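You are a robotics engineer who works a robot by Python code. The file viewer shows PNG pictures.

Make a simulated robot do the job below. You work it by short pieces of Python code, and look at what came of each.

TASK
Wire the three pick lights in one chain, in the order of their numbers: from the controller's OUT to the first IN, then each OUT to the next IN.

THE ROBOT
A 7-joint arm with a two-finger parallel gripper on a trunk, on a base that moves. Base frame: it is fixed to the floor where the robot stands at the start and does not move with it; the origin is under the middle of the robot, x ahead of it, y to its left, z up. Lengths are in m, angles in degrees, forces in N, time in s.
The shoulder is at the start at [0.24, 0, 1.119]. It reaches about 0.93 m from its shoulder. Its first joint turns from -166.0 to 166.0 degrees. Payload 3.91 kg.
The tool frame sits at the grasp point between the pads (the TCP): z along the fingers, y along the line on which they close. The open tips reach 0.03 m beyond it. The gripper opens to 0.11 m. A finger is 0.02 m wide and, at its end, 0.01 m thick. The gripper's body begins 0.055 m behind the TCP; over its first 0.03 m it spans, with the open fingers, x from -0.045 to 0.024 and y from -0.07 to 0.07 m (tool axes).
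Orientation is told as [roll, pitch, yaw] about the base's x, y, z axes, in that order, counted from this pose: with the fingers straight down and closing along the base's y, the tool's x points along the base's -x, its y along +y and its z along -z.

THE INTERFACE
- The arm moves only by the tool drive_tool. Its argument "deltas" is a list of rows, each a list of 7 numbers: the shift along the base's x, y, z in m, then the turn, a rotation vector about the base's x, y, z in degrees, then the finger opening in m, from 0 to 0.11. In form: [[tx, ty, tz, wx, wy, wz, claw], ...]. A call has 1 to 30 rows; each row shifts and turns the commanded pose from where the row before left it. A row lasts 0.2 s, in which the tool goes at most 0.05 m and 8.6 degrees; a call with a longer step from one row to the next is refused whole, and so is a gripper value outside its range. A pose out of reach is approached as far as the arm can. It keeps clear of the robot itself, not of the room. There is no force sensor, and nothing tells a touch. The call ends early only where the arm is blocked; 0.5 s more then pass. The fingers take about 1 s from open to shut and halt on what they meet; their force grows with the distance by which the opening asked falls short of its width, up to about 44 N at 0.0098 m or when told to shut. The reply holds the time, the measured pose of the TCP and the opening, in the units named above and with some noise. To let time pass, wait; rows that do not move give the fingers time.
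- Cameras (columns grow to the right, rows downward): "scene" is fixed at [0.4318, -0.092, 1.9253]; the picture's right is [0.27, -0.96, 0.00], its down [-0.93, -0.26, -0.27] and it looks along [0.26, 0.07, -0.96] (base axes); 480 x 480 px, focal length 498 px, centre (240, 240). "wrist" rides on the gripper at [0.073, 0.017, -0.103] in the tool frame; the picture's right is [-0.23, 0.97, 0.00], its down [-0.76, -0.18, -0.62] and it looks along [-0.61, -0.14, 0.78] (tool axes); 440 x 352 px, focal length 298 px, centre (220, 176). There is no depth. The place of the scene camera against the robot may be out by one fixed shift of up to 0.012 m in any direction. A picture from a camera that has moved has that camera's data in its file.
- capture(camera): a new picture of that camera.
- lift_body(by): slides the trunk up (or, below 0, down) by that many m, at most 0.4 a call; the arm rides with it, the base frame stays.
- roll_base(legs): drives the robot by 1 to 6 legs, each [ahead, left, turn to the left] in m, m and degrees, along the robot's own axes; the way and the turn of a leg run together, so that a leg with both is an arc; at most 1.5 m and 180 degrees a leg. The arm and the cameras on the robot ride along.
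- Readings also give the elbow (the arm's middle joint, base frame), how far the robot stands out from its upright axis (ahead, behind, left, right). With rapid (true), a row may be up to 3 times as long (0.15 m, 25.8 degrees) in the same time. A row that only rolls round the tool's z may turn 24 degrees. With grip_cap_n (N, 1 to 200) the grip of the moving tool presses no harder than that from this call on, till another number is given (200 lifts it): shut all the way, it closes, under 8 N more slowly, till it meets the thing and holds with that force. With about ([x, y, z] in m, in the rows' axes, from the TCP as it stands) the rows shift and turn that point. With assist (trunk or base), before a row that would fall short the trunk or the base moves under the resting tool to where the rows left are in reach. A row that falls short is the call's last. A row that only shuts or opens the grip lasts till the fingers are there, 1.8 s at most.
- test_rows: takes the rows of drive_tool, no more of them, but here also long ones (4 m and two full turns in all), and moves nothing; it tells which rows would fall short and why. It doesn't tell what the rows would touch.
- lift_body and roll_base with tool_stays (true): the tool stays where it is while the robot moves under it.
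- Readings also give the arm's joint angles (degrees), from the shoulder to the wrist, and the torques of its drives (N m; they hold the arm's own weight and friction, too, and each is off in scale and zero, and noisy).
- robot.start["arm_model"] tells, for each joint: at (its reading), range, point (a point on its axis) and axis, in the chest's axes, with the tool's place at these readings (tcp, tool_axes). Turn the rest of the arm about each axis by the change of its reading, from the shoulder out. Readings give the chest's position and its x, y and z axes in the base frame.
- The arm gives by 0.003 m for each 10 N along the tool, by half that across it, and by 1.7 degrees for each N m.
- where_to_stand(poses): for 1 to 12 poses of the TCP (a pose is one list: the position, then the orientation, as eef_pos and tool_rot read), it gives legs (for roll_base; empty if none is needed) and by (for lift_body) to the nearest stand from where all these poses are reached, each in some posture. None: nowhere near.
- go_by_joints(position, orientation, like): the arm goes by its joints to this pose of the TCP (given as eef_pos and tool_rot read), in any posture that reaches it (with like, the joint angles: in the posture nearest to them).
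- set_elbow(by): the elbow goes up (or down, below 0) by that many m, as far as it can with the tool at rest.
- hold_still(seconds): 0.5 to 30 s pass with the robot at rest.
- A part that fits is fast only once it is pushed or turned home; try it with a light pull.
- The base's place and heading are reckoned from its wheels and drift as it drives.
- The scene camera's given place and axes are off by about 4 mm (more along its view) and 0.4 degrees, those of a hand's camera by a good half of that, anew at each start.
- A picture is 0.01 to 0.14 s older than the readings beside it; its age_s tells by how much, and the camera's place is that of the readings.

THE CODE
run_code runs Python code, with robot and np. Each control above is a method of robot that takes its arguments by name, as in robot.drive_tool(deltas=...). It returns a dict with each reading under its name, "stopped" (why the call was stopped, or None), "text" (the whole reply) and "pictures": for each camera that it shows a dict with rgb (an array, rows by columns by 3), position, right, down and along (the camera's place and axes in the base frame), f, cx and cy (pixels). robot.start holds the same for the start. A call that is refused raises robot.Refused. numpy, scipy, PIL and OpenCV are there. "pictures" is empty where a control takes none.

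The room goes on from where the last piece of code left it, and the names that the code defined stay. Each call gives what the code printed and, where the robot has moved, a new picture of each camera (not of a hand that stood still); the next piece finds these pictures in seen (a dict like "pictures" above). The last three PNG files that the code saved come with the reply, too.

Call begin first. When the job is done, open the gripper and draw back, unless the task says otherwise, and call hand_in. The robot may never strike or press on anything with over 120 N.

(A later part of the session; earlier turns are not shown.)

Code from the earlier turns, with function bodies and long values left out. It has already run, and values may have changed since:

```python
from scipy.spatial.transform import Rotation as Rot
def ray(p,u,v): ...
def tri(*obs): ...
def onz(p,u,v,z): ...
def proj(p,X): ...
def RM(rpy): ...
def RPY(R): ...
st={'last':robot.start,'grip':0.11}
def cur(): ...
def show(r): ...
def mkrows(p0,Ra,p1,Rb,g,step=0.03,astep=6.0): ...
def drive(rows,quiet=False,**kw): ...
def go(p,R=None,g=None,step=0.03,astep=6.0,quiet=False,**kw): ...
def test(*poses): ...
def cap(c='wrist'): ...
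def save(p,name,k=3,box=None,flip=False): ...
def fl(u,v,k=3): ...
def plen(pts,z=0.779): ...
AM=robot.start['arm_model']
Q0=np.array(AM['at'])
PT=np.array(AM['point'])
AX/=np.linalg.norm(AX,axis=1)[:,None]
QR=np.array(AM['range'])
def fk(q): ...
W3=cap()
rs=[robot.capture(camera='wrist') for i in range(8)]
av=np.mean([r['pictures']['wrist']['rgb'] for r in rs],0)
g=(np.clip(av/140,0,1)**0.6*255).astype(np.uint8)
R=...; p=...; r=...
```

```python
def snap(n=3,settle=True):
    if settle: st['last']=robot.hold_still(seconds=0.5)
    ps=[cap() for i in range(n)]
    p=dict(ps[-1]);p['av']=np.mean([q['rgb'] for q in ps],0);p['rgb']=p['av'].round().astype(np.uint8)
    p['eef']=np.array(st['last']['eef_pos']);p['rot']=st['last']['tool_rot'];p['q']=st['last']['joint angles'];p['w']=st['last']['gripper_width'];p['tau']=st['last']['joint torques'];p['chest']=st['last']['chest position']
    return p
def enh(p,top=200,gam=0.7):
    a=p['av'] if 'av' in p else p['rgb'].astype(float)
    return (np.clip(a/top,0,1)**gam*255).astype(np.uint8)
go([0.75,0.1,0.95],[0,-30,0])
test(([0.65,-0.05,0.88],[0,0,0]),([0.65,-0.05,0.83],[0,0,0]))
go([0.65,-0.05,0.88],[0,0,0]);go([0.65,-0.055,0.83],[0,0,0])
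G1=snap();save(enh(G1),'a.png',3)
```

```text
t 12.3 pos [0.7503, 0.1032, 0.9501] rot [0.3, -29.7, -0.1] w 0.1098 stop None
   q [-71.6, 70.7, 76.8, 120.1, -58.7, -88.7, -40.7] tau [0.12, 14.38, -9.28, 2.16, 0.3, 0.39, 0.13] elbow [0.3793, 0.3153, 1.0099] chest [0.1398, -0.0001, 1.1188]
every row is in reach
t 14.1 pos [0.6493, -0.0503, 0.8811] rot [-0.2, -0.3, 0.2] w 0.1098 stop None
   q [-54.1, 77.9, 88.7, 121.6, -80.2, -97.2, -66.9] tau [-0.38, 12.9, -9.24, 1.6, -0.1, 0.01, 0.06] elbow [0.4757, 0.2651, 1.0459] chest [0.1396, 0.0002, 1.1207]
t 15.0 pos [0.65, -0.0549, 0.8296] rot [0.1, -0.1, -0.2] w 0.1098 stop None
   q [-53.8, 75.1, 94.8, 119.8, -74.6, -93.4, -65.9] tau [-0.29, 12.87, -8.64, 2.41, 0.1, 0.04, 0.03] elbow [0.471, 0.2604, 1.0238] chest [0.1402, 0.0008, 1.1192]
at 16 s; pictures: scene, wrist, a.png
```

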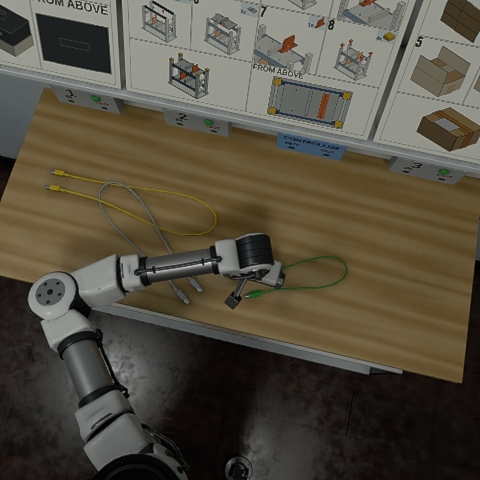

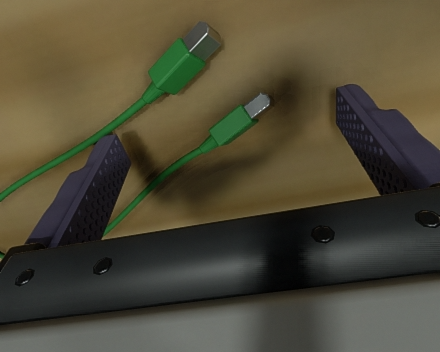

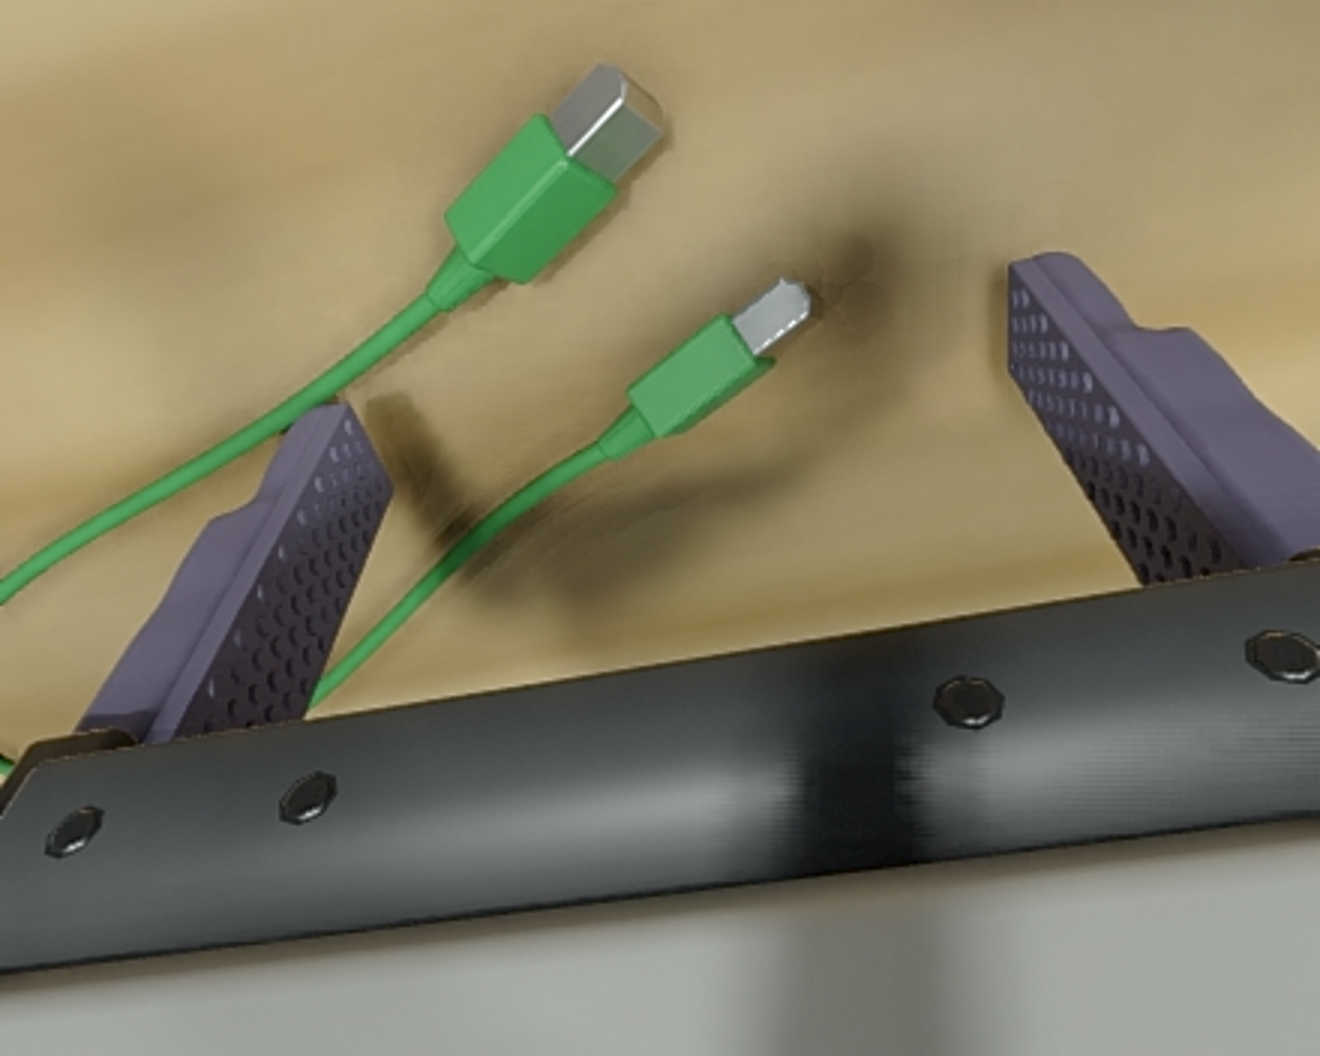

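```python
save(seen['scene'],'c.png',10,box=(200,220,310,320))
go([0.65,-0.03,0.85],[0,0,-45],quiet=True)
go([0.635,-0.03,0.825],[0,-15,-75])
G2=snap();save(enh(G2),'a.png',3)
go([0.62,0.05,0.86],[0,-10,-20],quiet=True)
go([0.60,0.07,0.83],[0,0,0])
G3=snap();save(enh(G3),'b.png',3)
```

```text
t 19.3 pos [0.6361, -0.0302, 0.8242] rot [0.1, -15.1, -74.5] w 0.1098 stop None
   q [-68.1, 75.5, 98.7, 125.2, -77.4, -76.9, 17.0] tau [0.19, 11.95, -8.34, 2.64, 0.01, 0.11, -0.02] elbow [0.4037, 0.3066, 1.0245] chest [0.1399, 0.0004, 1.1197]
t 23.4 pos [0.6014, 0.0699, 0.8291] rot [0.0, 0.1, 0.3] w 0.1098 stop None
   q [-77.2, 75.1, 97.5, 128.2, -73.7, -93.6, -51.7] tau [-0.12, 12.34, -8.82, 2.8, 0.09, -0.05, 0.01] elbow [0.3507, 0.3304, 1.0235] chest [0.1405, -0.0002, 1.1197]
at 24 s; pictures: scene, wrist, c.png, a.png, b.png
```

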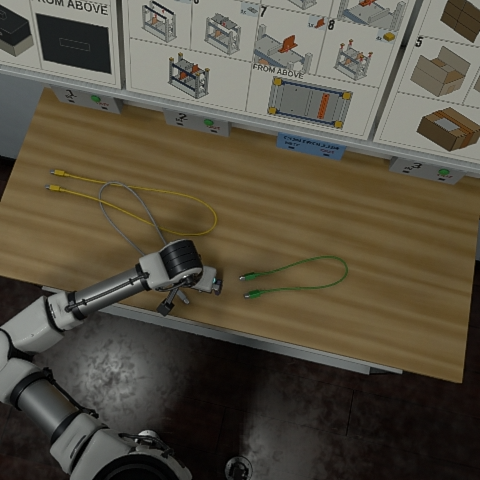

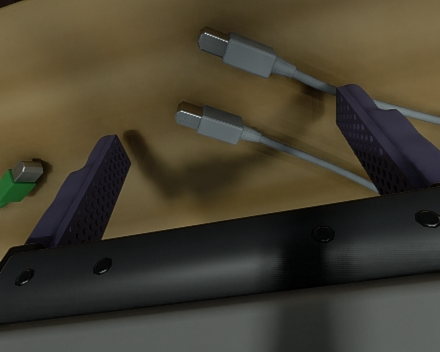

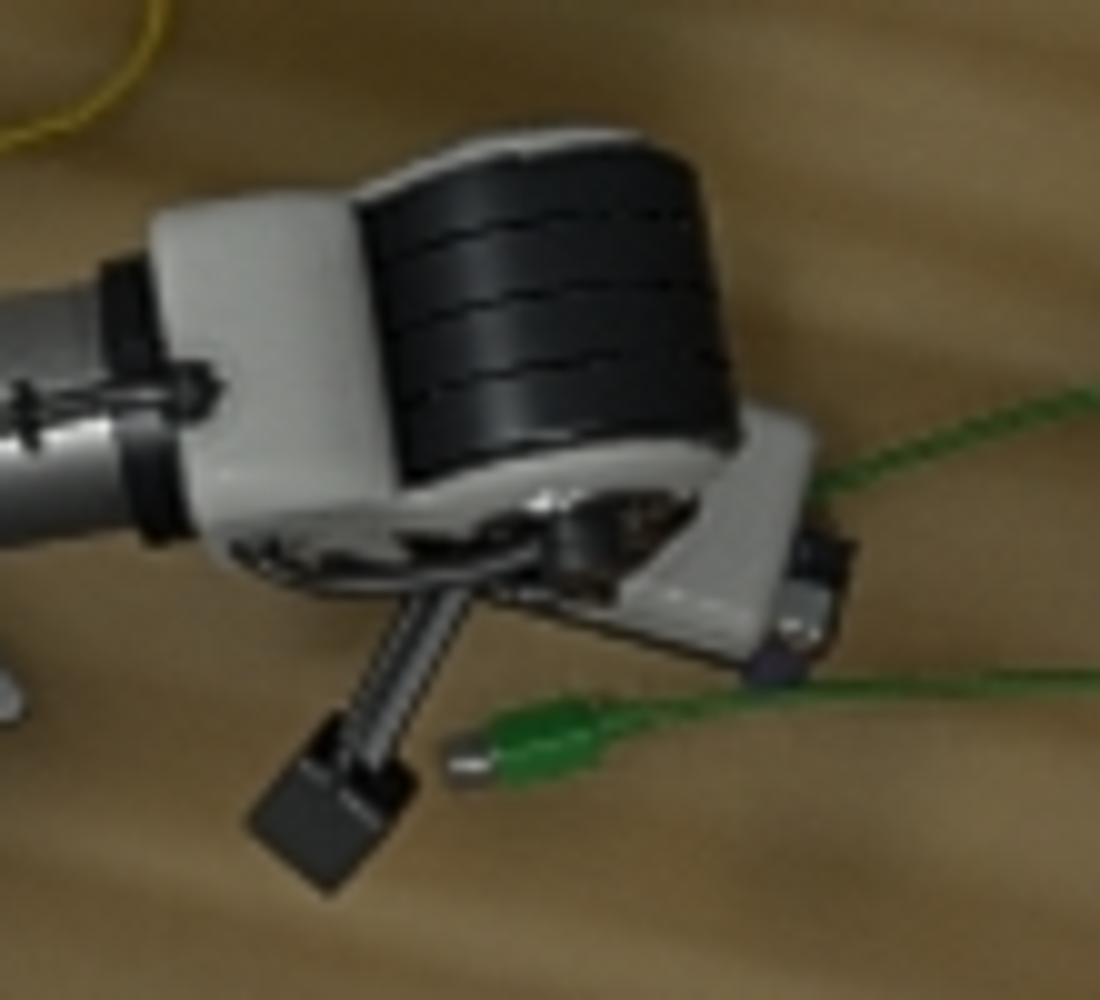

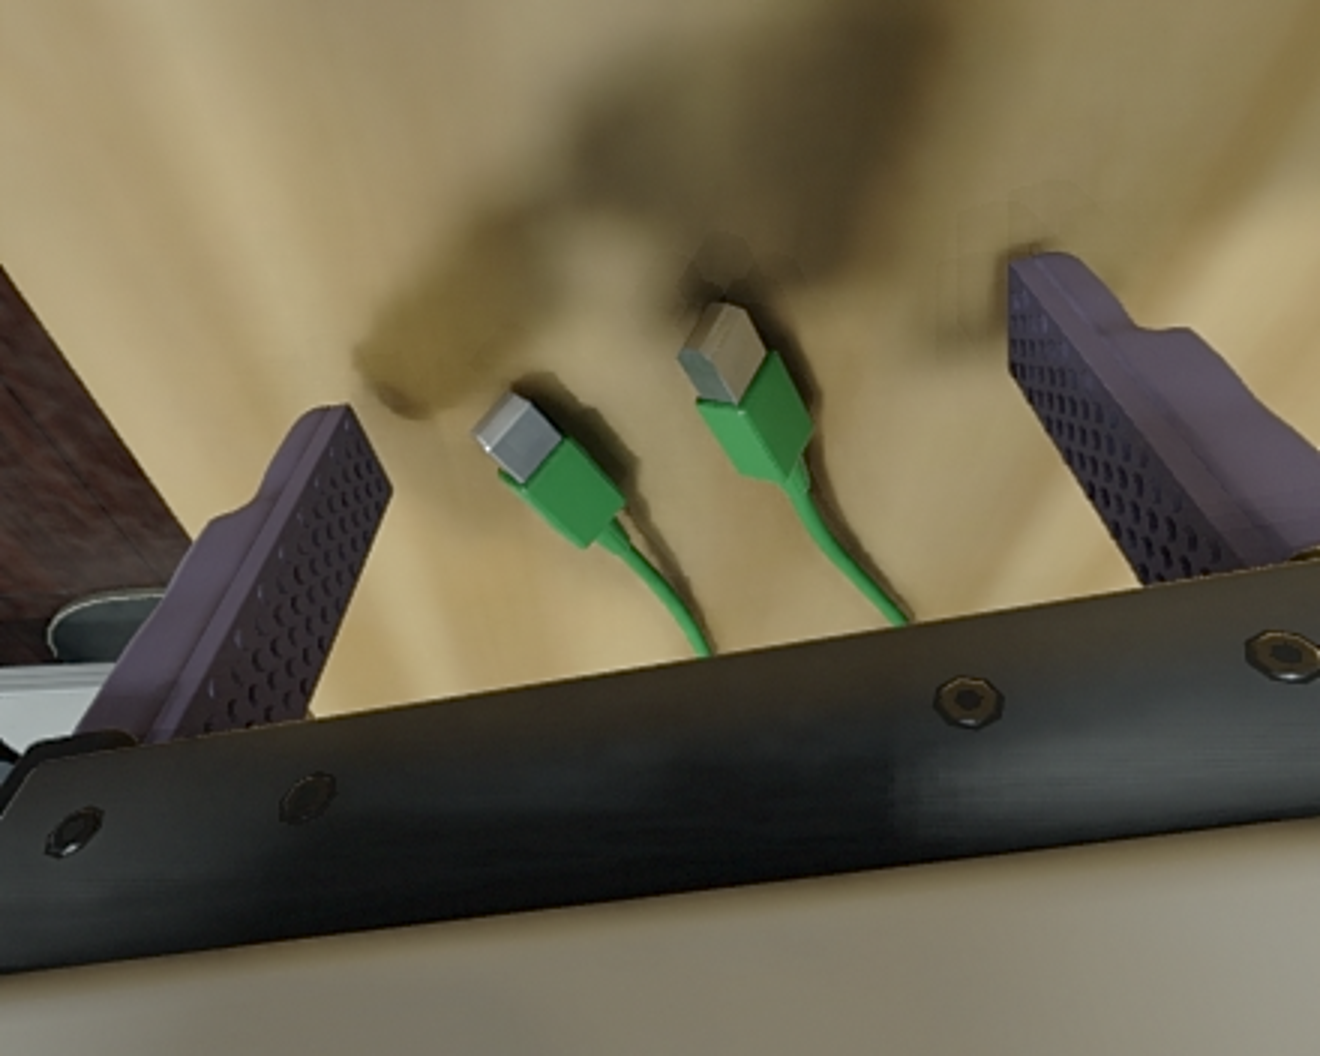

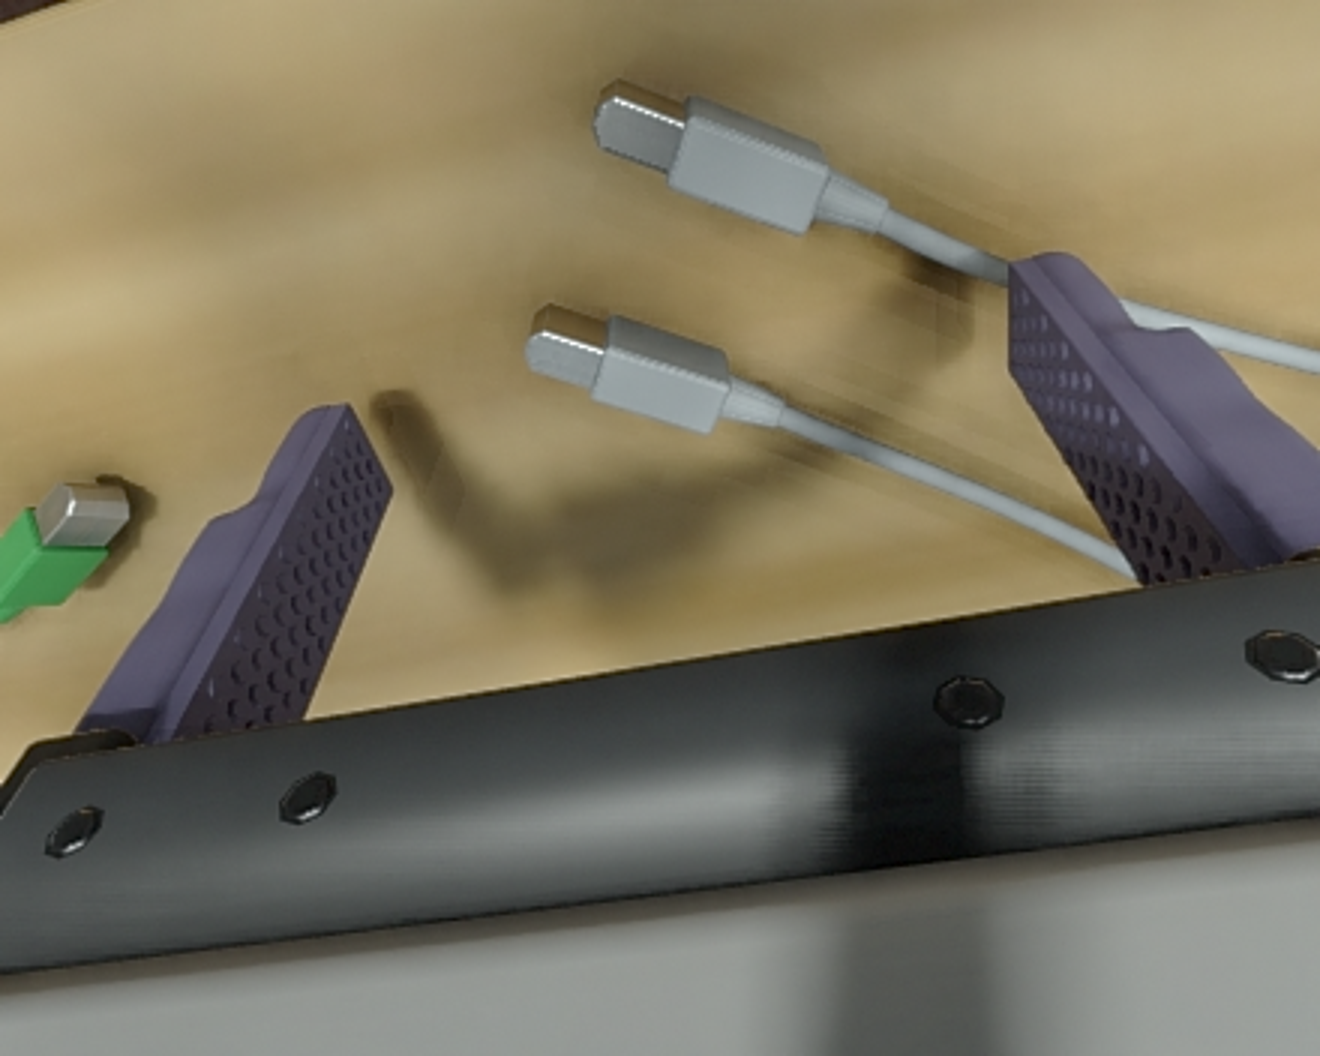

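```python
TH=np.radians(2.6);ZT=0.775
def facex(y): return 0.9264+(0.4517-y)*np.tan(TH)
def handpts(w):
    P=[]
    for sy in(-1,1):
        for x in(-0.01,0.01):
            P+=[[x,sy*w/2,0.03],[x,sy*(w/2+0.01),0.03]]
    nf=len(P)
    for sy in(-1,1):
        for x in(-0.045,0.03):
            for z in(-0.055,-0.12): P.append([x,sy*0.07,z])
    for d in np.array(np.meshgrid([-1,1],[-1,1],[-1,1])).T.reshape(-1,3):
        P.append(np.array([0.08,0.019,-0.112])+0.02*d);P.append(np.array([0,0,-0.205])+0.042*d)
    return np.array(P),nf
def clear(p,R,w):
    P,nf=handpts(w);X=P@R.T+p
    d=facex(X[:,1])-X[:,0]
    cl=np.minimum(d,X[:,2]-ZT)
    ov=np.maximum(d-0.095,1.135-X[:,2])
    cl=np.minimum(cl,ov)
    return cl[:nf].min(),cl[nf:].min()
def pathclear(p0,Ra,p1,Rb,w):
    rv=Rot.from_matrix(Rb@Ra.T).as_rotvec()
    return np.min([clear(p0+(np.array(p1)-p0)*t,Rot.from_rotvec(rv*t).as_matrix()@Ra,w) for t in np.linspace(0,1,15)],0)
def sgo(p,R,mf=0.015,mb=0.02,**kw):
    R=np.array(R,float)
    if R.shape==(3,):R=RM(R)
    p0,Ra=cur();c=pathclear(p0,Ra,p,R,st['last']['gripper_width'])
    if c[0]<mf or c[1]<mb: raise Exception(f'clearance {c}')
    t=robot.test_rows(deltas=mkrows(p0,Ra,p,R,st['grip'],1.0,30))
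    if 'every row is in reach' not in t['text']: raise Exception(t['text'])
    return go(p,R,**kw)
VIEWS=[]
go([0.62,0.08,0.90],[0,-10,0],quiet=True)
for p,R in [([0.84,0.15,0.92],[0,-45,10]),([0.85,0.17,0.92],[0,-30,-15]),([0.84,0.13,0.91],[0,-40,30]),([0.84,0.15,0.93],[20,-45,-10]),([0.84,0.15,0.92],[-20,-45,30]),([0.78,0.15,0.95],[0,-40,10]),
            ([0.84,0.41,0.92],[0,-45,10]),([0.84,0.43,0.92],[0,-30,-10]),([0.83,0.39,0.91],[0,-45,30]),
            ([0.85,-0.11,0.92],[0,-45,10]),([0.86,-0.10,0.92],[0,-30,-15]),([0.85,-0.13,0.92],[0,-40,25]),
            ([0.86,-0.37,0.92],[0,-45,5]),([0.87,-0.34,0.92],[0,-35,-15]),([0.86,-0.37,0.92],[0,-45,20])]:
    try:
        sgo(p,R,quiet=True);VIEWS.append(snap());print(p,R,st['last']['joint angles'],st['last']['elbow'])
    except Exception as e: print(p,R,e)
def sheet(ims,nc,name,k=1):
    h,w=ims[0].shape[:2];nr=-(-len(ims)//nc);A=np.zeros((nr*h,nc*w,3),np.uint8)
    for i,m in enumerate(ims):A[i//nc*h:i//nc*h+h,i%nc*w:i%nc*w+w]=m
    save(A,name,k)
sheet([enh(v) for v in VIEWS],4,'a.png')
```

```text
[0.84, 0.15, 0.92] [0, -45, 10] [-69.9, 73.7, 86.4, 108.7, -41.5, -68.3, -51.0] [0.392, 0.3131, 1.0209]
[0.85, 0.17, 0.92] [0, -30, -15] [-67.2, 79.8, 83.6, 92.7, -75.0, -67.3, -10.0] [0.4085, 0.3126, 1.0622]
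[0.84, 0.13, 0.91] [0, -40, 30] [-60.7, 78.0, 88.7, 105.3, -40.3, -83.2, -75.0] [0.4411, 0.2902, 1.0439]
[0.84, 0.15, 0.93] [20, -45, -10] [-68.8, 83.8, 93.5, 110.3, -39.1, -66.3, -50.2] [0.4034, 0.3205, 1.081]
[0.84, 0.15, 0.92] [-20, -45, 30] [-73.2, 73.2, 87.8, 110.0, -42.3, -60.5, -63.7] [0.3747, 0.3201, 1.0163]
[0.78, 0.15, 0.95] [0, -40, 10] [-76.0, 82.9, 87.6, 118.3, -52.3, -71.0, -56.1] [0.3582, 0.3356, 1.0736]
[0.84, 0.41, 0.92] [0, -45, 10] [-79.5, 80.2, 85.7, 78.6, -71.8, -48.4, -11.1] [0.3379, 0.3437, 1.0582]
[0.84, 0.43, 0.92] [0, -30, -10] [-69.3, 82.9, 80.7, 55.6, -91.9, -66.0, 26.8] [0.4002, 0.3221, 1.0801]
[0.83, 0.39, 0.91] [0, -45, 30] [-78.7, 82.0, 91.2, 88.2, -48.6, -55.9, -50.6] [0.3442, 0.3426, 1.0694]
[0.85, -0.11, 0.92] [0, -45, 10] [-37.5, 79.9, 90.7, 105.9, -36.1, -83.1, -80.2] [0.5412, 0.1876, 1.0558]
[0.86, -0.1, 0.92] [0, -30, -15] [-41.1, 83.0, 87.3, 98.1, -63.0, -71.3, -44.4] [0.5312, 0.2097, 1.0779]
[0.85, -0.13, 0.92] [0, -40, 25] [-28.4, 83.2, 89.7, 97.7, -43.8, -93.8, -92.4] [0.5703, 0.1392, 1.0755]
[0.86, -0.37, 0.92] [0, -45, 5] [1.1, 84.0, 90.9, 75.3, -39.2, -82.4, -85.7] [0.5965, -0.0422, 1.0817]
[0.87, -0.34, 0.92] [0, -35, -15] [-8.7, 84.3, 87.1, 79.1, -54.3, -72.2, -59.4] [0.6026, 0.0185, 1.083]
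[0.86, -0.37, 0.92] [0, -45, 20] [8.0, 83.5, 89.2, 65.5, -39.0, -91.3, -94.2] [0.5885, -0.0856, 1.0829]
at 61 s; pictures: scene, wrist, a.png
```

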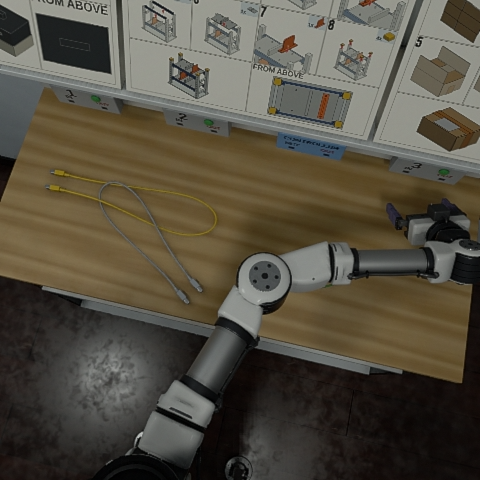

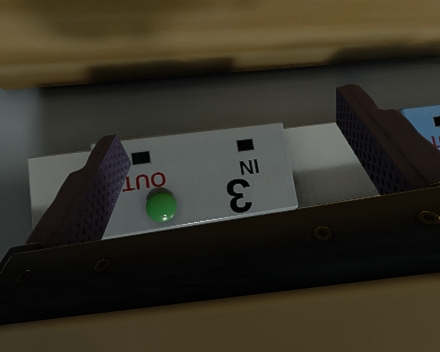

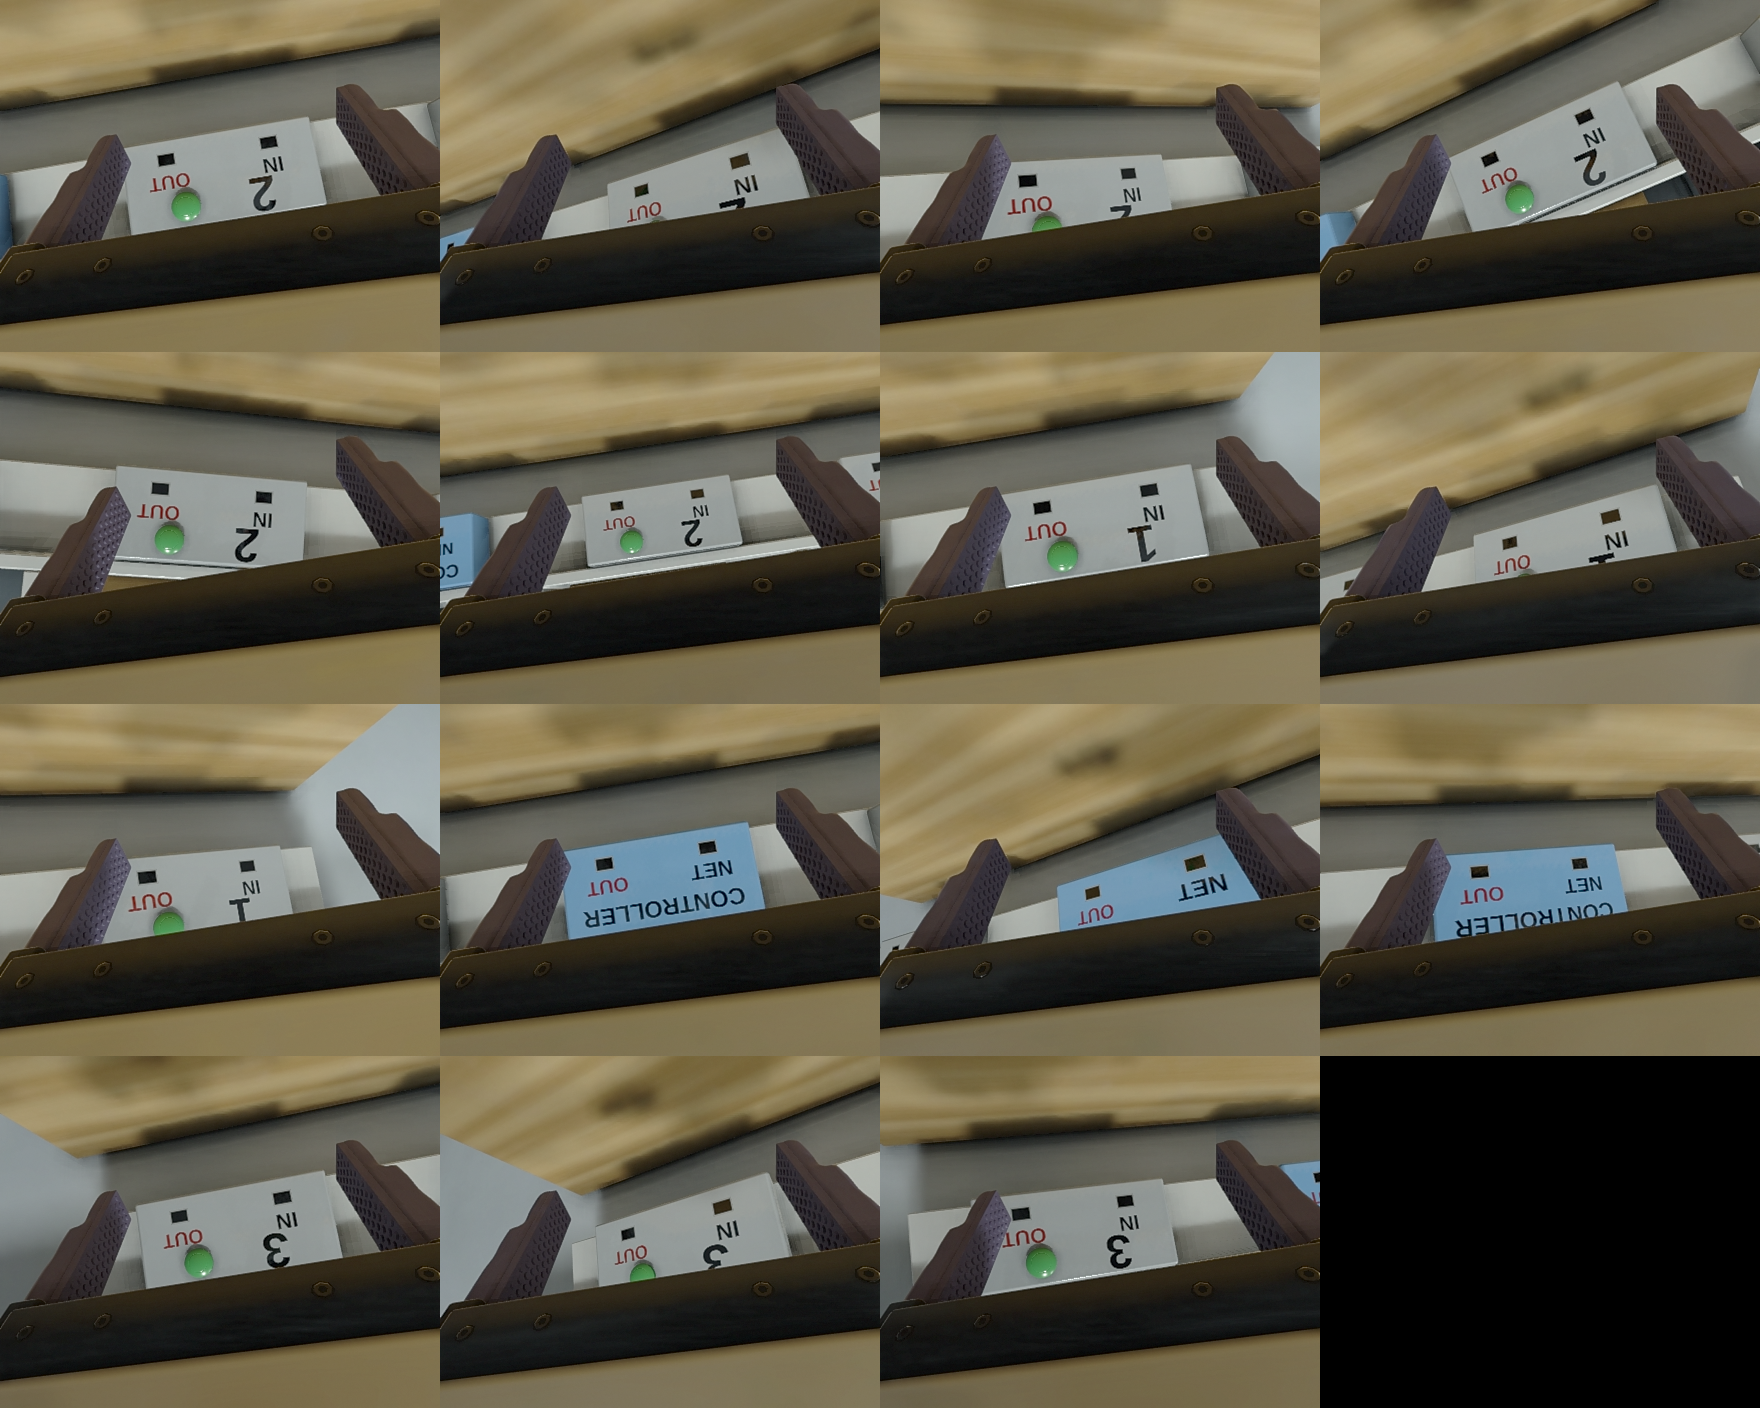

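```python
from scipy import ndimage as ndi
from scipy.optimize import least_squares
SOCK={k:np.array([facex(y),y,0.892]) for k,y in {'1in':0.4517,'1out':0.372,'2in':0.1918,'2out':0.112,'net':-0.070,'cout':-0.150,'3in':-0.331,'3out':-0.411}.items()}
def camR(p): 
    M=np.array([p['right'],p['down'],p['along']]).T;U,_,Vt=np.linalg.svd(M);return U@Vt
CAL=np.zeros(6)
def cam(p,cal=None):
    cal=CAL if cal is None else cal
    R=camR(p);return p['position']+R@cal[:3],R@Rot.from_rotvec(cal[3:6]).as_matrix()
def pj(p,X,cal=None):
    o,R=cam(p,cal);d=(np.asarray(X)-o)@R
    return np.stack([p['cx']+p['f']*d[...,0]/d[...,2],p['cy']+p['f']*d[...,1]/d[...,2]],-1)
def ry(p,u,v):
    o,R=cam(p);d=R@np.array([(u-p['cx'])/p['f'],(v-p['cy'])/p['f'],1]);return o,d/np.linalg.norm(d)
def samp(p,uv,order=1):
    a=p['av'] if 'av' in p else p['rgb'].astype(float)
    return np.stack([ndi.map_coordinates(a[...,c],[uv[...,1]-0.5,uv[...,0]-0.5],order=order,mode='constant') for c in range(3)],-1)
def faceaxes(): return np.array([np.cos(TH),np.sin(TH),0]),np.array([-np.sin(TH),np.cos(TH),0]),np.array([0,0,1.])
def rect(p,C,hw=0.014,hh=0.011,res=0.0001):
    n,l,u=faceaxes();a=np.arange(-hw,hw+1e-9,res);b=np.arange(-hh,hh+1e-9,res)
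    X=C-a[None,:,None]*l-b[:,None,None]*u
    return samp(p,pj(p,X)),X
def findsock(p,C):
    uv=pj(p,C)
    if not(15<uv[0]<425 and 15<uv[1]<240): return None
    im,X=rect(p,C);g=im[...,2]
    bg=np.percentile(g,70);dk=np.percentile(g,6);m=g<(bg+dk)/2
    lab,n=ndi.label(m);i=lab[lab.shape[0]//2,lab.shape[1]//2]
    if i==0: return None
    m=ndi.binary_fill_holes(lab==i)
    if m[0].any() or m[-1].any() or m[:,0].any() or m[:,-1].any(): return None
    ys,xs=np.nonzero(m);w=xs.std()*12**.5*0.1;h=ys.std()*12**.5*0.1
    if not(10.5<w<14.5 and 7<h<11): return None
    c=X[m].mean(0);return pj(p,c),c,w,h
def gather(views):
    O=[]
    for i,v in enumerate(views):
        for k,C in SOCK.items():
            f=findsock(v,C)
            if f: O.append((i,k,f[0],f[2],f[3]))
    return O
def ba(views,O):
    ks=list(SOCK);nv=len(views)
    def res(x):
        r=[pj(views[i],x[6+3*ks.index(k):9+3*ks.index(k)],x[:6])-uv for i,k,uv,w,h in O]
        return np.r_[np.concatenate(r),x[:3]/0.003*0.3,x[3:6]/0.005*0.3]
    x0=np.r_[CAL,np.concatenate([SOCK[k] for k in ks])]
    so=least_squares(res,x0,x_scale=0.001);cov=np.linalg.inv(so.jac.T@so.jac)*np.mean(so.fun**2)
    print('rms',np.sqrt(np.mean(so.fun**2)),'cal',so.x[:3]*1000,np.degrees(so.x[3:6]),'sd',np.sqrt(np.diag(cov))[:6]*1000)
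    return so,{k:so.x[6+3*j:9+3*j] for j,k in enumerate(ks)}
O=gather(VIEWS);so,S=ba(VIEWS,O)
for j,o in enumerate(O):print(o[0],o[1],so.fun[2*j:2*j+2].round(2),round(o[3],2),round(o[4],2))
for k in S:print(k,S[k])
```

```text
rms 0.6765632643421419 cal [-0.6913 -3.8992 -7.6666] [-0.392   0.1738 -0.6791] sd [1.7358 1.6744 2.2592 5.3038 6.3254 5.6347]
0 2in [-1.92 -0.08] 12.62 8.69
0 2out [-2.07 -0.05] 12.71 8.73
1 2in [ 0.39 -1.16] 12.73 8.77
1 2out [ 0.73 -1.09] 12.68 8.73
2 2in [0.34 0.29] 12.59 8.78
2 2out [0.62 0.33] 12.79 8.84
3 2in [0.4  0.64] 12.67 8.7
3 2out [0.59 0.5 ] 12.67 8.71
4 2in [0.29 0.28] 12.73 8.83
4 2out [0.36 0.04] 12.8 8.83
5 2in [0.54 0.18] 12.52 8.64
5 2out [-0.18  0.28] 12.58 8.66
6 1in [-0.03  0.22] 12.65 8.71
6 1out [0.24 0.04] 12.66 8.7
7 1in [ 0.07 -0.62] 12.57 8.66
7 1out [-0.04 -0.69] 12.56 8.64
8 1in [-0.17  0.46] 12.58 8.72
8 1out [-0.27  0.58] 12.7 8.78
9 net [ 0.21 -1.65] 12.78 8.87
9 cout [-0.09 -1.57] 12.9 8.92
10 net [-0.23  1.25] 13.08 9.08
10 cout [-0.19  0.97] 12.92 8.94
11 net [0.25 0.33] 12.71 8.89
11 cout [0.29 0.64] 12.88 8.94
12 3in [-0.15  0.57] 12.96 8.93
12 3out [1.09 0.9 ] 13.0 8.95
13 3in [ 0.09 -0.55] 13.03 8.97
13 3out [-0.21 -0.62] 12.99 8.92
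14 3out [-0.85 -0.34] 13.08 9.0
1in [0.9282 0.4546 0.8899]
1out [0.9323 0.3716 0.8906]
2in [0.9363 0.1946 0.8896]
2out [0.9409 0.1124 0.89  ]
net [ 0.9455 -0.0653  0.8901]
cout [ 0.9491 -0.1472  0.8909]
3in [ 0.9585 -0.3258  0.8889]
3out [ 0.9583 -0.4071  0.8908]
at 61 s; pictures: none, as the robot has not moved
```

```python
A=[]
for v in VIEWS+[G1,G2,G3]:
    R=RM(v['rot']);Rc=R.T@camR(v)
    p,Rf,_,_=fk(v['q'])
    A.append(np.r_[R.T@(v['position']-v['eef'])*1000,Rot.from_matrix(Rc).as_rotvec(degrees=True),(p+np.array([0.14,0,v['chest'][2]])-v['eef'])*1000,Rot.from_matrix(Rf@R.T).as_rotvec(degrees=True),np.array(v['chest'])*1000])
A=np.array(A);print(A.round(2));print(A.mean(0).round(2));print(A.std(0).round(2))
```

```text
[[  73.47   19.78 -101.93  -27.35  -34.43   98.89   -0.52    0.71   -1.3     0.11    0.11   -0.12  140.3     0.7  1118.8 ]
 [  72.29   17.42 -103.91  -27.26  -34.62   98.72   -0.11    0.91    2.08   -0.12    0.05   -0.05  140.6     0.5  1122.2 ]
 [  74.96   16.9  -101.7   -27.3   -34.62   98.75   -0.26   -0.53    0.09   -0.05    0.02   -0.06  140.6     0.5  1122.  ]
 [  75.86   14.98 -103.17  -27.48  -34.52   98.71   -1.2    -0.29   -0.86   -0.12   -0.12   -0.01  141.2    -0.1  1118.7 ]
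 [  72.75   16.71 -102.49  -27.44  -34.52   98.76    1.03   -1.04    0.42    0.1    -0.14   -0.03  141.2    -0.1  1119.  ]
 [  72.27   17.3  -101.35  -27.26  -34.38   98.77    0.72    0.22   -0.09   -0.      0.07    0.03  140.     -0.4  1116.8 ]
 [  73.18   17.26 -102.96  -27.46  -34.33   98.78    0.55    0.41   -1.52    0.11    0.14    0.09  139.9     0.5  1118.6 ]
 [  72.79   17.73 -103.51  -27.38  -34.58   98.68   -0.33    0.71   -0.22    0.01   -0.06    0.06  139.9     0.5  1118.6 ]
 [  72.55   17.74 -102.34  -27.29  -34.42   98.81    0.68    1.75   -0.07    0.02    0.04   -0.01  140.4     0.5  1118.3 ]
 [  73.23   16.66 -102.24  -27.53  -34.49   98.81   -0.63   -0.97   -1.03    0.09   -0.1     0.02  138.5     0.9  1121.8 ]
 [  74.59   17.18 -102.57  -27.32  -34.37   98.68   -1.18    0.08   -0.82   -0.03    0.15    0.02  140.2     0.2  1118.7 ]
 [  74.38   16.8  -101.97  -27.51  -34.63   98.76   -1.25   -0.07    0.01    0.02    0.07    0.03  140.1     0.7  1118.  ]
 [  74.19   16.33 -102.66  -27.34  -34.59   98.77   -0.78   -0.01   -0.15    0.03   -0.02    0.05  140.7     0.   1117.7 ]
 [  72.71   17.39 -104.12  -27.57  -34.44   98.76   -0.3     0.37    1.58    0.09    0.02    0.08  139.4    -0.2  1117.9 ]
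 [  73.93   17.34 -103.21  -27.55  -34.53   98.65   -0.66   -0.77    0.03   -0.01    0.03    0.1   140.1     0.6  1123.6 ]
 [  71.78   17.03 -102.    -27.42  -34.58   98.91    0.44   -0.35    0.93    0.06   -0.06   -0.07  140.2     0.7  1119.2 ]
 [  73.24   17.44 -102.07  -27.34  -34.5    98.8    -0.33    0.24    0.91   -0.02   -0.01   -0.07  139.9     0.4  1119.7 ]
 [  72.52   16.65 -102.37  -27.47  -34.4    98.94   -0.28   -0.23   -0.11    0.14    0.     -0.19  140.4    -0.2  1119.7 ]]
[  73.37   17.15 -102.59  -27.4   -34.5    98.78   -0.25    0.06   -0.01    0.02    0.01   -0.01  140.2     0.32 1119.41]
[1.05 0.89 0.74 0.1  0.09 0.08 0.67 0.68 0.92 0.07 0.08 0.08 0.6  0.38 1.76]
at 61 s; pictures: none, as the robot has not moved
```

```python
def PF(yaw,pitch=0,roll=0): return Rot.from_euler('xyz',[roll,pitch,yaw],degrees=True).as_matrix()
def TF(a):
    a=np.radians(a);return np.array([[np.cos(a),0,np.sin(a)],[0,-1,0],[np.sin(a),0,-np.cos(a)]]).T
CH=np.array([0.14,0,1.119])
def ik(p,R,q0,wq=0.02,elz=None):
    def res(q):
        pp,RR,pts,_=fk(q)
        r=np.r_[(pp+CH-p)*1000,Rot.from_matrix(RR@R.T).as_rotvec(degrees=True)*3,(q-q0)*wq]
        if elz is not None: r=np.r_[r,(pts[3][2]+CH[2]-elz)*30]
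        return r
    so=least_squares(res,np.clip(q0,QR[:,0]+1,QR[:,1]-1),bounds=(QR[:,0],QR[:,1]),max_nfev=60)
    return so.x,np.linalg.norm(so.fun[:6]),fk(so.x)[2][3]+CH
T={}
for k in('cout','1in','1out','2in','2out','3in'): T[k]=(SOCK[k]+[-0.03,0,0.02],PF(2.6)@TF(48))
T['y']=(np.array([0.76,0.45,0.805]),PF(90)@TF(48));T['green']=(np.array([0.64,-0.08,0.805]),PF(107)@TF(48));T['grey']=(np.array([0.60,0.09,0.805]),PF(-124)@TF(48))
for nm,q0 in {'A':[-60,85,90,100,-50,-70,120],'B':[-60,85,90,100,130,70,-60]}.items():
    for k,(p,R) in T.items():
        best=min([ik(p,R,np.array(q0[:6]+[j7],float),wq=0.002,elz=1.1) for j7 in(-120,0,120)],key=lambda s:s[1])
        print(nm,k,best[0].round(0),round(best[1],2),best[2])
```

```text
A cout [-29.  88.  98.  90. -40. -66. 102.] 0.0 [0.5726 0.1409 1.1   ]
A 1in [ -68.   88.   99.   53. -110.  -35. -159.] 0.0 [0.4086 0.3194 1.0998]
A 1out [ -64.   61.   56.   70.  -56.  -60. -172.] 0.47 [0.4072 0.2801 0.9628]
A 2in [-65.  88.  98.  92. -55. -43. 135.] 0.0 [0.4213 0.3124 1.1   ]
A 2out [-59.  88.  98.  96. -48. -49. 123.] 0.0 [0.4536 0.2913 1.1   ]
A 3in [ -1.  88.  98.  67. -43. -68.  99.] 0.0 [ 0.6001 -0.028   1.1   ]
A y [-62.  90. 118.  72. -50. -77.  65.] 0.0 [0.4345 0.3043 1.0999]
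A green [ -19.   89.  116.   97.  -91. -112.   -6.] 0.0 [0.5908 0.086  1.1   ]
A grey [ -72.   89.  116.   98. -134.  -78.  -66.] 0.0 [0.3811 0.3325 1.1   ]
B cout [-28.  88.  98.  90. 140.  66. -78.] 0.0 [0.5726 0.1409 1.1   ]
B 1in [-68.  88.  99.  53.  70.  35.  21.] 0.0 [0.4087 0.3194 1.0999]
B 1out [-71.  88.  98.  70.  93.  34.  -4.] 0.0 [0.3916 0.3279 1.0999]
B 2in [-65.  88.  98.  92. 125.  43. -45.] 0.0 [0.4213 0.3124 1.0999]
B 2out [-59.  88.  98.  96. 132.  49. -57.] 0.0 [0.4537 0.2912 1.0999]
B 3in [ -1.  88.  98.  67. 137.  68. -81.] 0.0 [ 0.6001 -0.0281  1.1   ]
B y [ -62.   90.  118.   72.  130.   77. -115.] 0.0 [0.4346 0.3043 1.1   ]
B green [-19.  89. 115.  98.  90. 113. 172.] 4.44 [0.5899 0.0884 1.0948]
B grey [-72.  89. 116.  98.  46.  78. 114.] 0.0 [0.3811 0.3325 1.0999]
at 61 s; pictures: none, as the robot has not moved
```

```python
sgo([0.72,-0.25,1.0],[0,-35,0])
sgo([0.62,0.0,1.02],[0,-25,0])
Rt=PF(0)@TF(25);q,e,el=ik(np.array([0.62,0.0,1.02]),Rt,np.array([-60,85,90,120,110,80,-60.]),wq=0.002,elz=1.1);print(q,e,el,RPY(Rt))
try:
    r=robot.go_by_joints(position=[0.62,0.0,1.02],orientation=list(map(float,RPY(Rt))),like=list(map(float,q)));st['last']=r;show(r)
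except robot.Refused as e: print(e)
```

```text
t 63.1 pos [0.7185, -0.2507, 0.9991] rot [0.3, -35.1, -0.2] w 0.1098 stop None
   q [-22.3, 84.8, 80.5, 116.2, -53.6, -101.0, -86.4] tau [0.8, 15.53, -10.12, 0.34, 0.56, -0.03, 0.04] elbow [0.5851, 0.1035, 1.1018] chest [0.1401, -0.0004, 1.1265]
t 65.7 pos [0.6203, -0.0013, 1.0195] rot [0.1, -25.0, -0.3] w 0.1098 stop None
   q [-68.2, 85.9, 70.5, 141.1, -78.8, -97.3, -69.0] tau [0.37, 12.43, -7.5, -1.4, 0.38, 0.13, -0.07] elbow [0.4046, 0.3216, 1.1045] chest [0.141, -0.0007, 1.1167]
[-68.0749  85.1145  70.6065 141.1706 101.9379  97.8133 -68.9152] 4.498405692653566e-05 [0.4051 0.3213 1.1   ] [  0.  25. 180.]
t 71.1 pos [0.6188, 0.0007, 1.0205] rot [0.1, 25.0, -179.9] w 0.1098 stop None
   q [-69.9, 93.4, 68.8, 139.8, 95.1, 92.5, -69.6] tau [-0.65, 12.05, -8.2, -1.87, 0.34, -0.23, 0.07] elbow [0.3927, 0.3265, 1.1262] chest [0.1401, 0.0005, 1.0934]
at 71 s; pictures: scene, wrist
```

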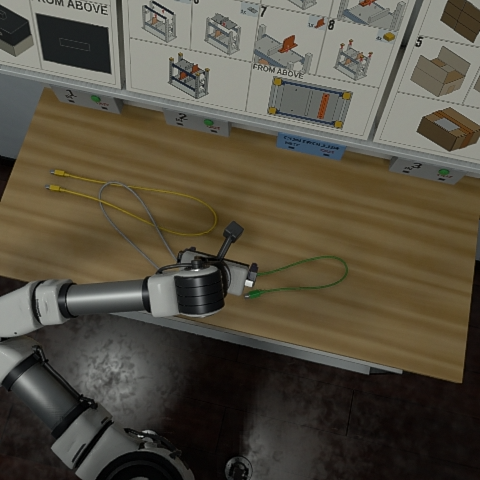

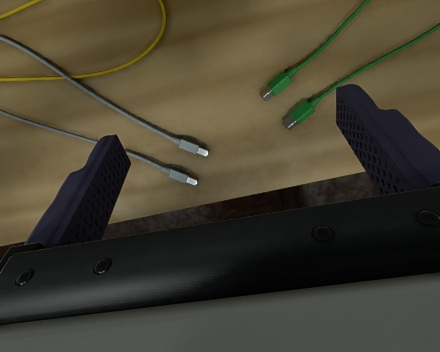

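```python
n0=len(VIEWS)
sgo([0.78,-0.1,0.95],PF(2.6)@TF(50),quiet=True)
for p,R in [([0.89,-0.11,0.92],PF(2.6)@TF(50)),([0.87,-0.11,0.90],PF(-10)@TF(65)),([0.88,-0.13,0.92],PF(0,0,-15)@TF(60)),
            ([0.90,-0.35,0.92],PF(2.6)@TF(50)),([0.88,-0.36,0.90],PF(-10)@TF(65)),
            ([0.88,0.15,0.92],PF(2.6)@TF(50)),([0.86,0.15,0.90],PF(-15)@TF(65)),([0.86,0.15,0.92],PF(15,0,0)@TF(60)),([0.87,0.15,0.92],PF(0,0,-20)@TF(55)),([0.87,0.15,0.92],PF(0,0,20)@TF(55)),
            ([0.87,0.42,0.92],PF(2.6)@TF(50)),([0.85,0.41,0.90],PF(20)@TF(62))]:
    try:
        sgo(p,R,quiet=True);VIEWS.append(snap());print(p,st['last']['joint angles'],st['last']['elbow'])
    except Exception as e: print(p,e)
sheet([enh(v) for v in VIEWS[n0:]],4,'a.png')
```

```text
[0.89, -0.11, 0.92] [-37.7, 88.4, 94.5, 102.0, 141.3, 70.4, -78.2] [0.5463, 0.1921, 1.0793]
[0.87, -0.11, 0.9] [-44.1, 91.6, 106.4, 110.6, 164.0, 53.7, -91.5] [0.5223, 0.2283, 1.0914]
[0.88, -0.13, 0.92] [-41.1, 89.3, 99.4, 108.4, 155.1, 59.0, -99.5] [0.5323, 0.2091, 1.0757]
[0.9, -0.35, 0.92] [-1.3, 89.8, 97.5, 73.7, 138.3, 73.5, -86.1] [0.6041, -0.0267, 1.0966]
[0.88, -0.36, 0.9] [-6.5, 86.8, 105.5, 85.5, 161.3, 65.5, -96.1] [0.6025, 0.0059, 1.0821]
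[0.88, 0.15, 0.92] [-62.9, 104.4, 112.2, 102.0, 133.8, 34.5, -74.5] [0.4299, 0.2982, 1.1909]
[0.86, 0.15, 0.9] [-75.2, 89.3, 107.1, 104.5, 152.1, 16.5, -62.2] [0.3667, 0.3408, 1.0904]
[0.86, 0.15, 0.92] [-69.1, 82.2, 97.0, 110.5, 156.7, 59.7, -75.6] [0.4011, 0.3225, 1.0544]
[0.87, 0.15, 0.92] [-73.5, 86.2, 98.4, 102.6, 124.2, 29.6, -58.3] [0.3769, 0.3361, 1.0824]
[0.87, 0.15, 0.92] [-66.3, 92.1, 103.8, 107.9, 151.8, 53.3, -59.1] [0.416, 0.3168, 1.1173]
[0.87, 0.42, 0.92] [-74.8, 92.7, 104.8, 69.8, 76.5, 27.3, 7.4] [0.3669, 0.3393, 1.128]
[0.85, 0.41, 0.9] [-81.8, 83.3, 100.6, 86.2, 146.4, 29.4, -59.1] [0.324, 0.3476, 1.0688]
at 100 s; pictures: scene, wrist, a.png
```

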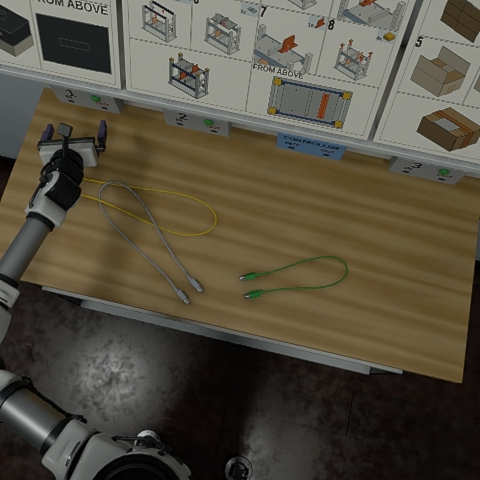

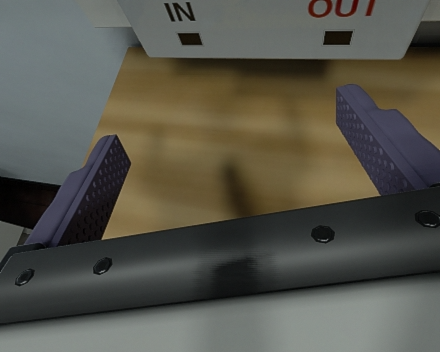

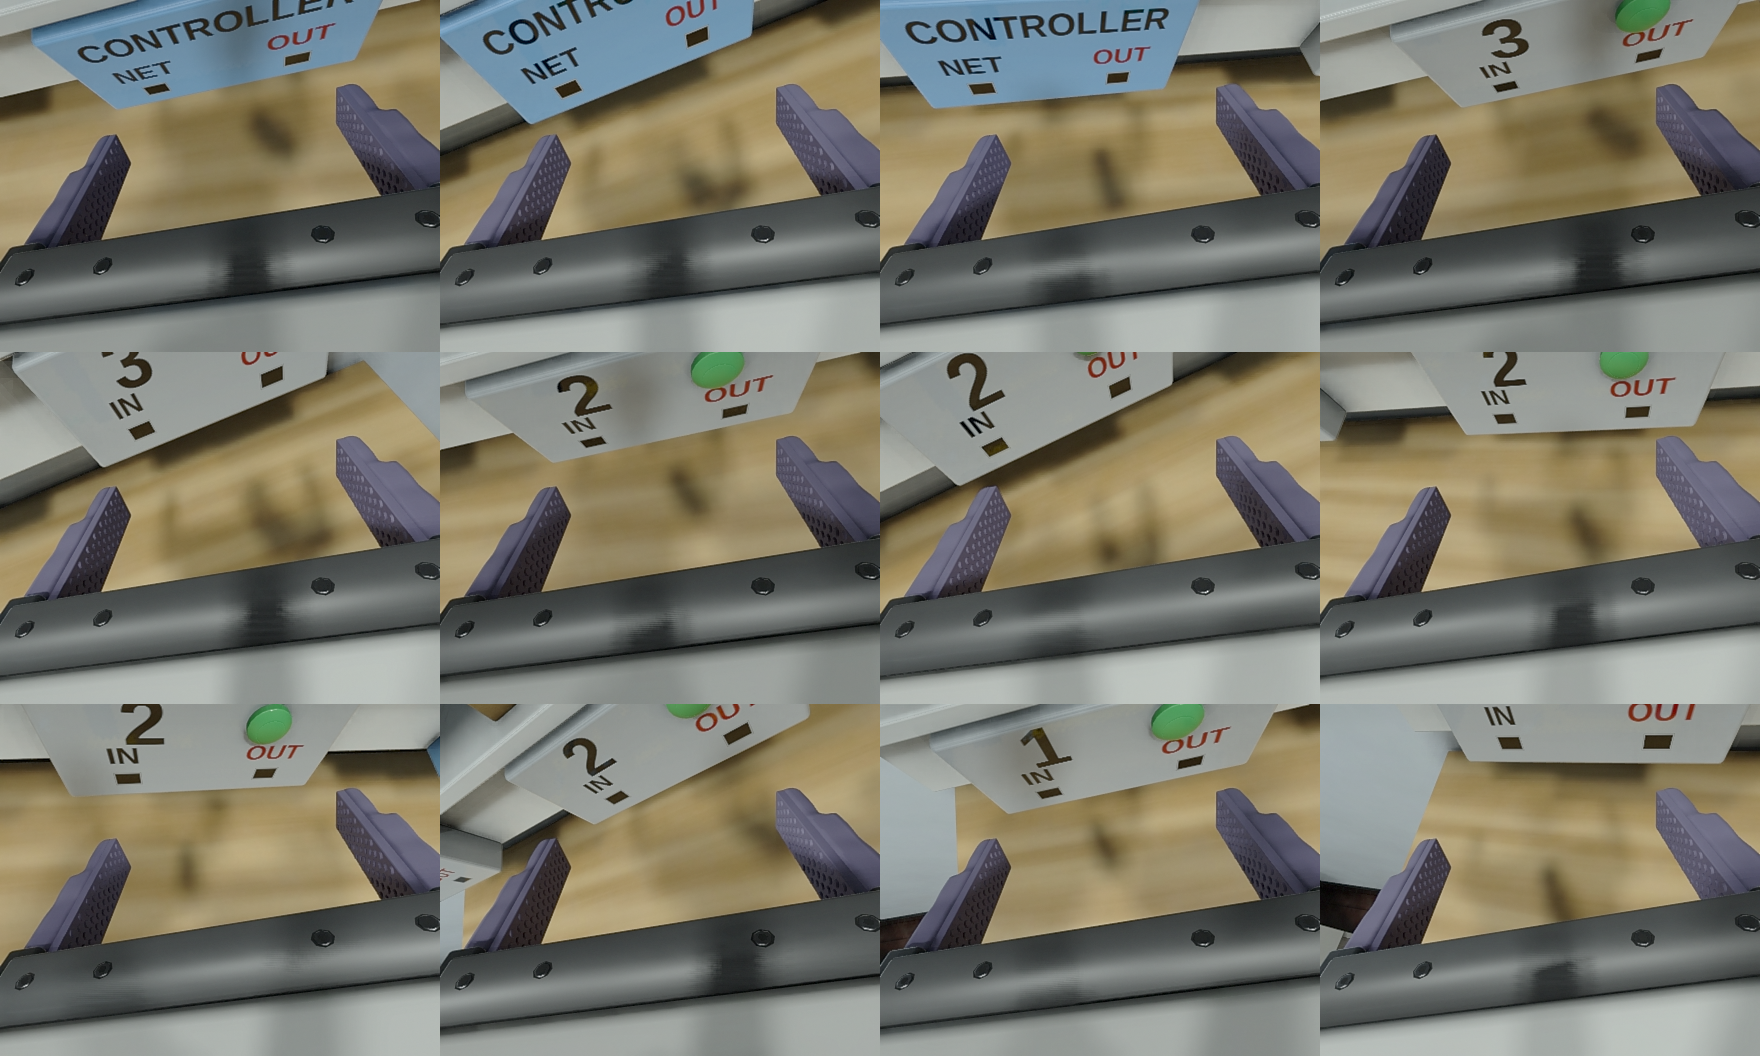

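```python
ALL=VIEWS+[G1,G2,G3]
MP=np.mean([RM(v['rot']).T@(v['position']-v['eef']) for v in ALL],0)
MR=Rot.from_matrix([RM(v['rot']).T@camR(v) for v in ALL]).mean().as_matrix()
print(MP,MR.T)
def three(v):
    R1=RM(v['rot']);R2=camR(v)@MR.T;p3,R3,_,_=fk(v['q']);p3=p3+np.array([CH[0],CH[1],v['chest'][2]])
    Rm=Rot.from_matrix([R1,R2,R3]).mean().as_matrix()
    return v['eef'],v['position']-Rm@MP,p3,R1,R2,R3
Z=[three(v) for v in ALL]
for a,b in((0,1),(0,2),(1,2)):
    D=np.array([np.r_[(z[a]-z[b])*1000,Rot.from_matrix(z[3+a]@z[3+b].T).as_rotvec(degrees=True)] for z in Z]);print(a,b,D.mean(0).round(2),D.std(0).round(2))
```

```text
[ 0.0729  0.0172 -0.1027] [[-0.2274  0.9738 -0.0003]
 [-0.7616 -0.178  -0.6231]
 [-0.6068 -0.1414  0.7822]]
0 1 [ 0.38  0.03  0.5  -0.01 -0.02 -0.  ] [0.85 0.95 0.89 0.07 0.09 0.08]
0 2 [ 0.12  0.01  0.   -0.02 -0.01  0.  ] [0.64 0.67 0.87 0.07 0.09 0.07]
1 2 [-0.26 -0.02 -0.49 -0.02  0.01  0.01] [0.78 0.72 0.95 0.06 0.07 0.06]
at 100 s; pictures: none, as the robot has not moved
```

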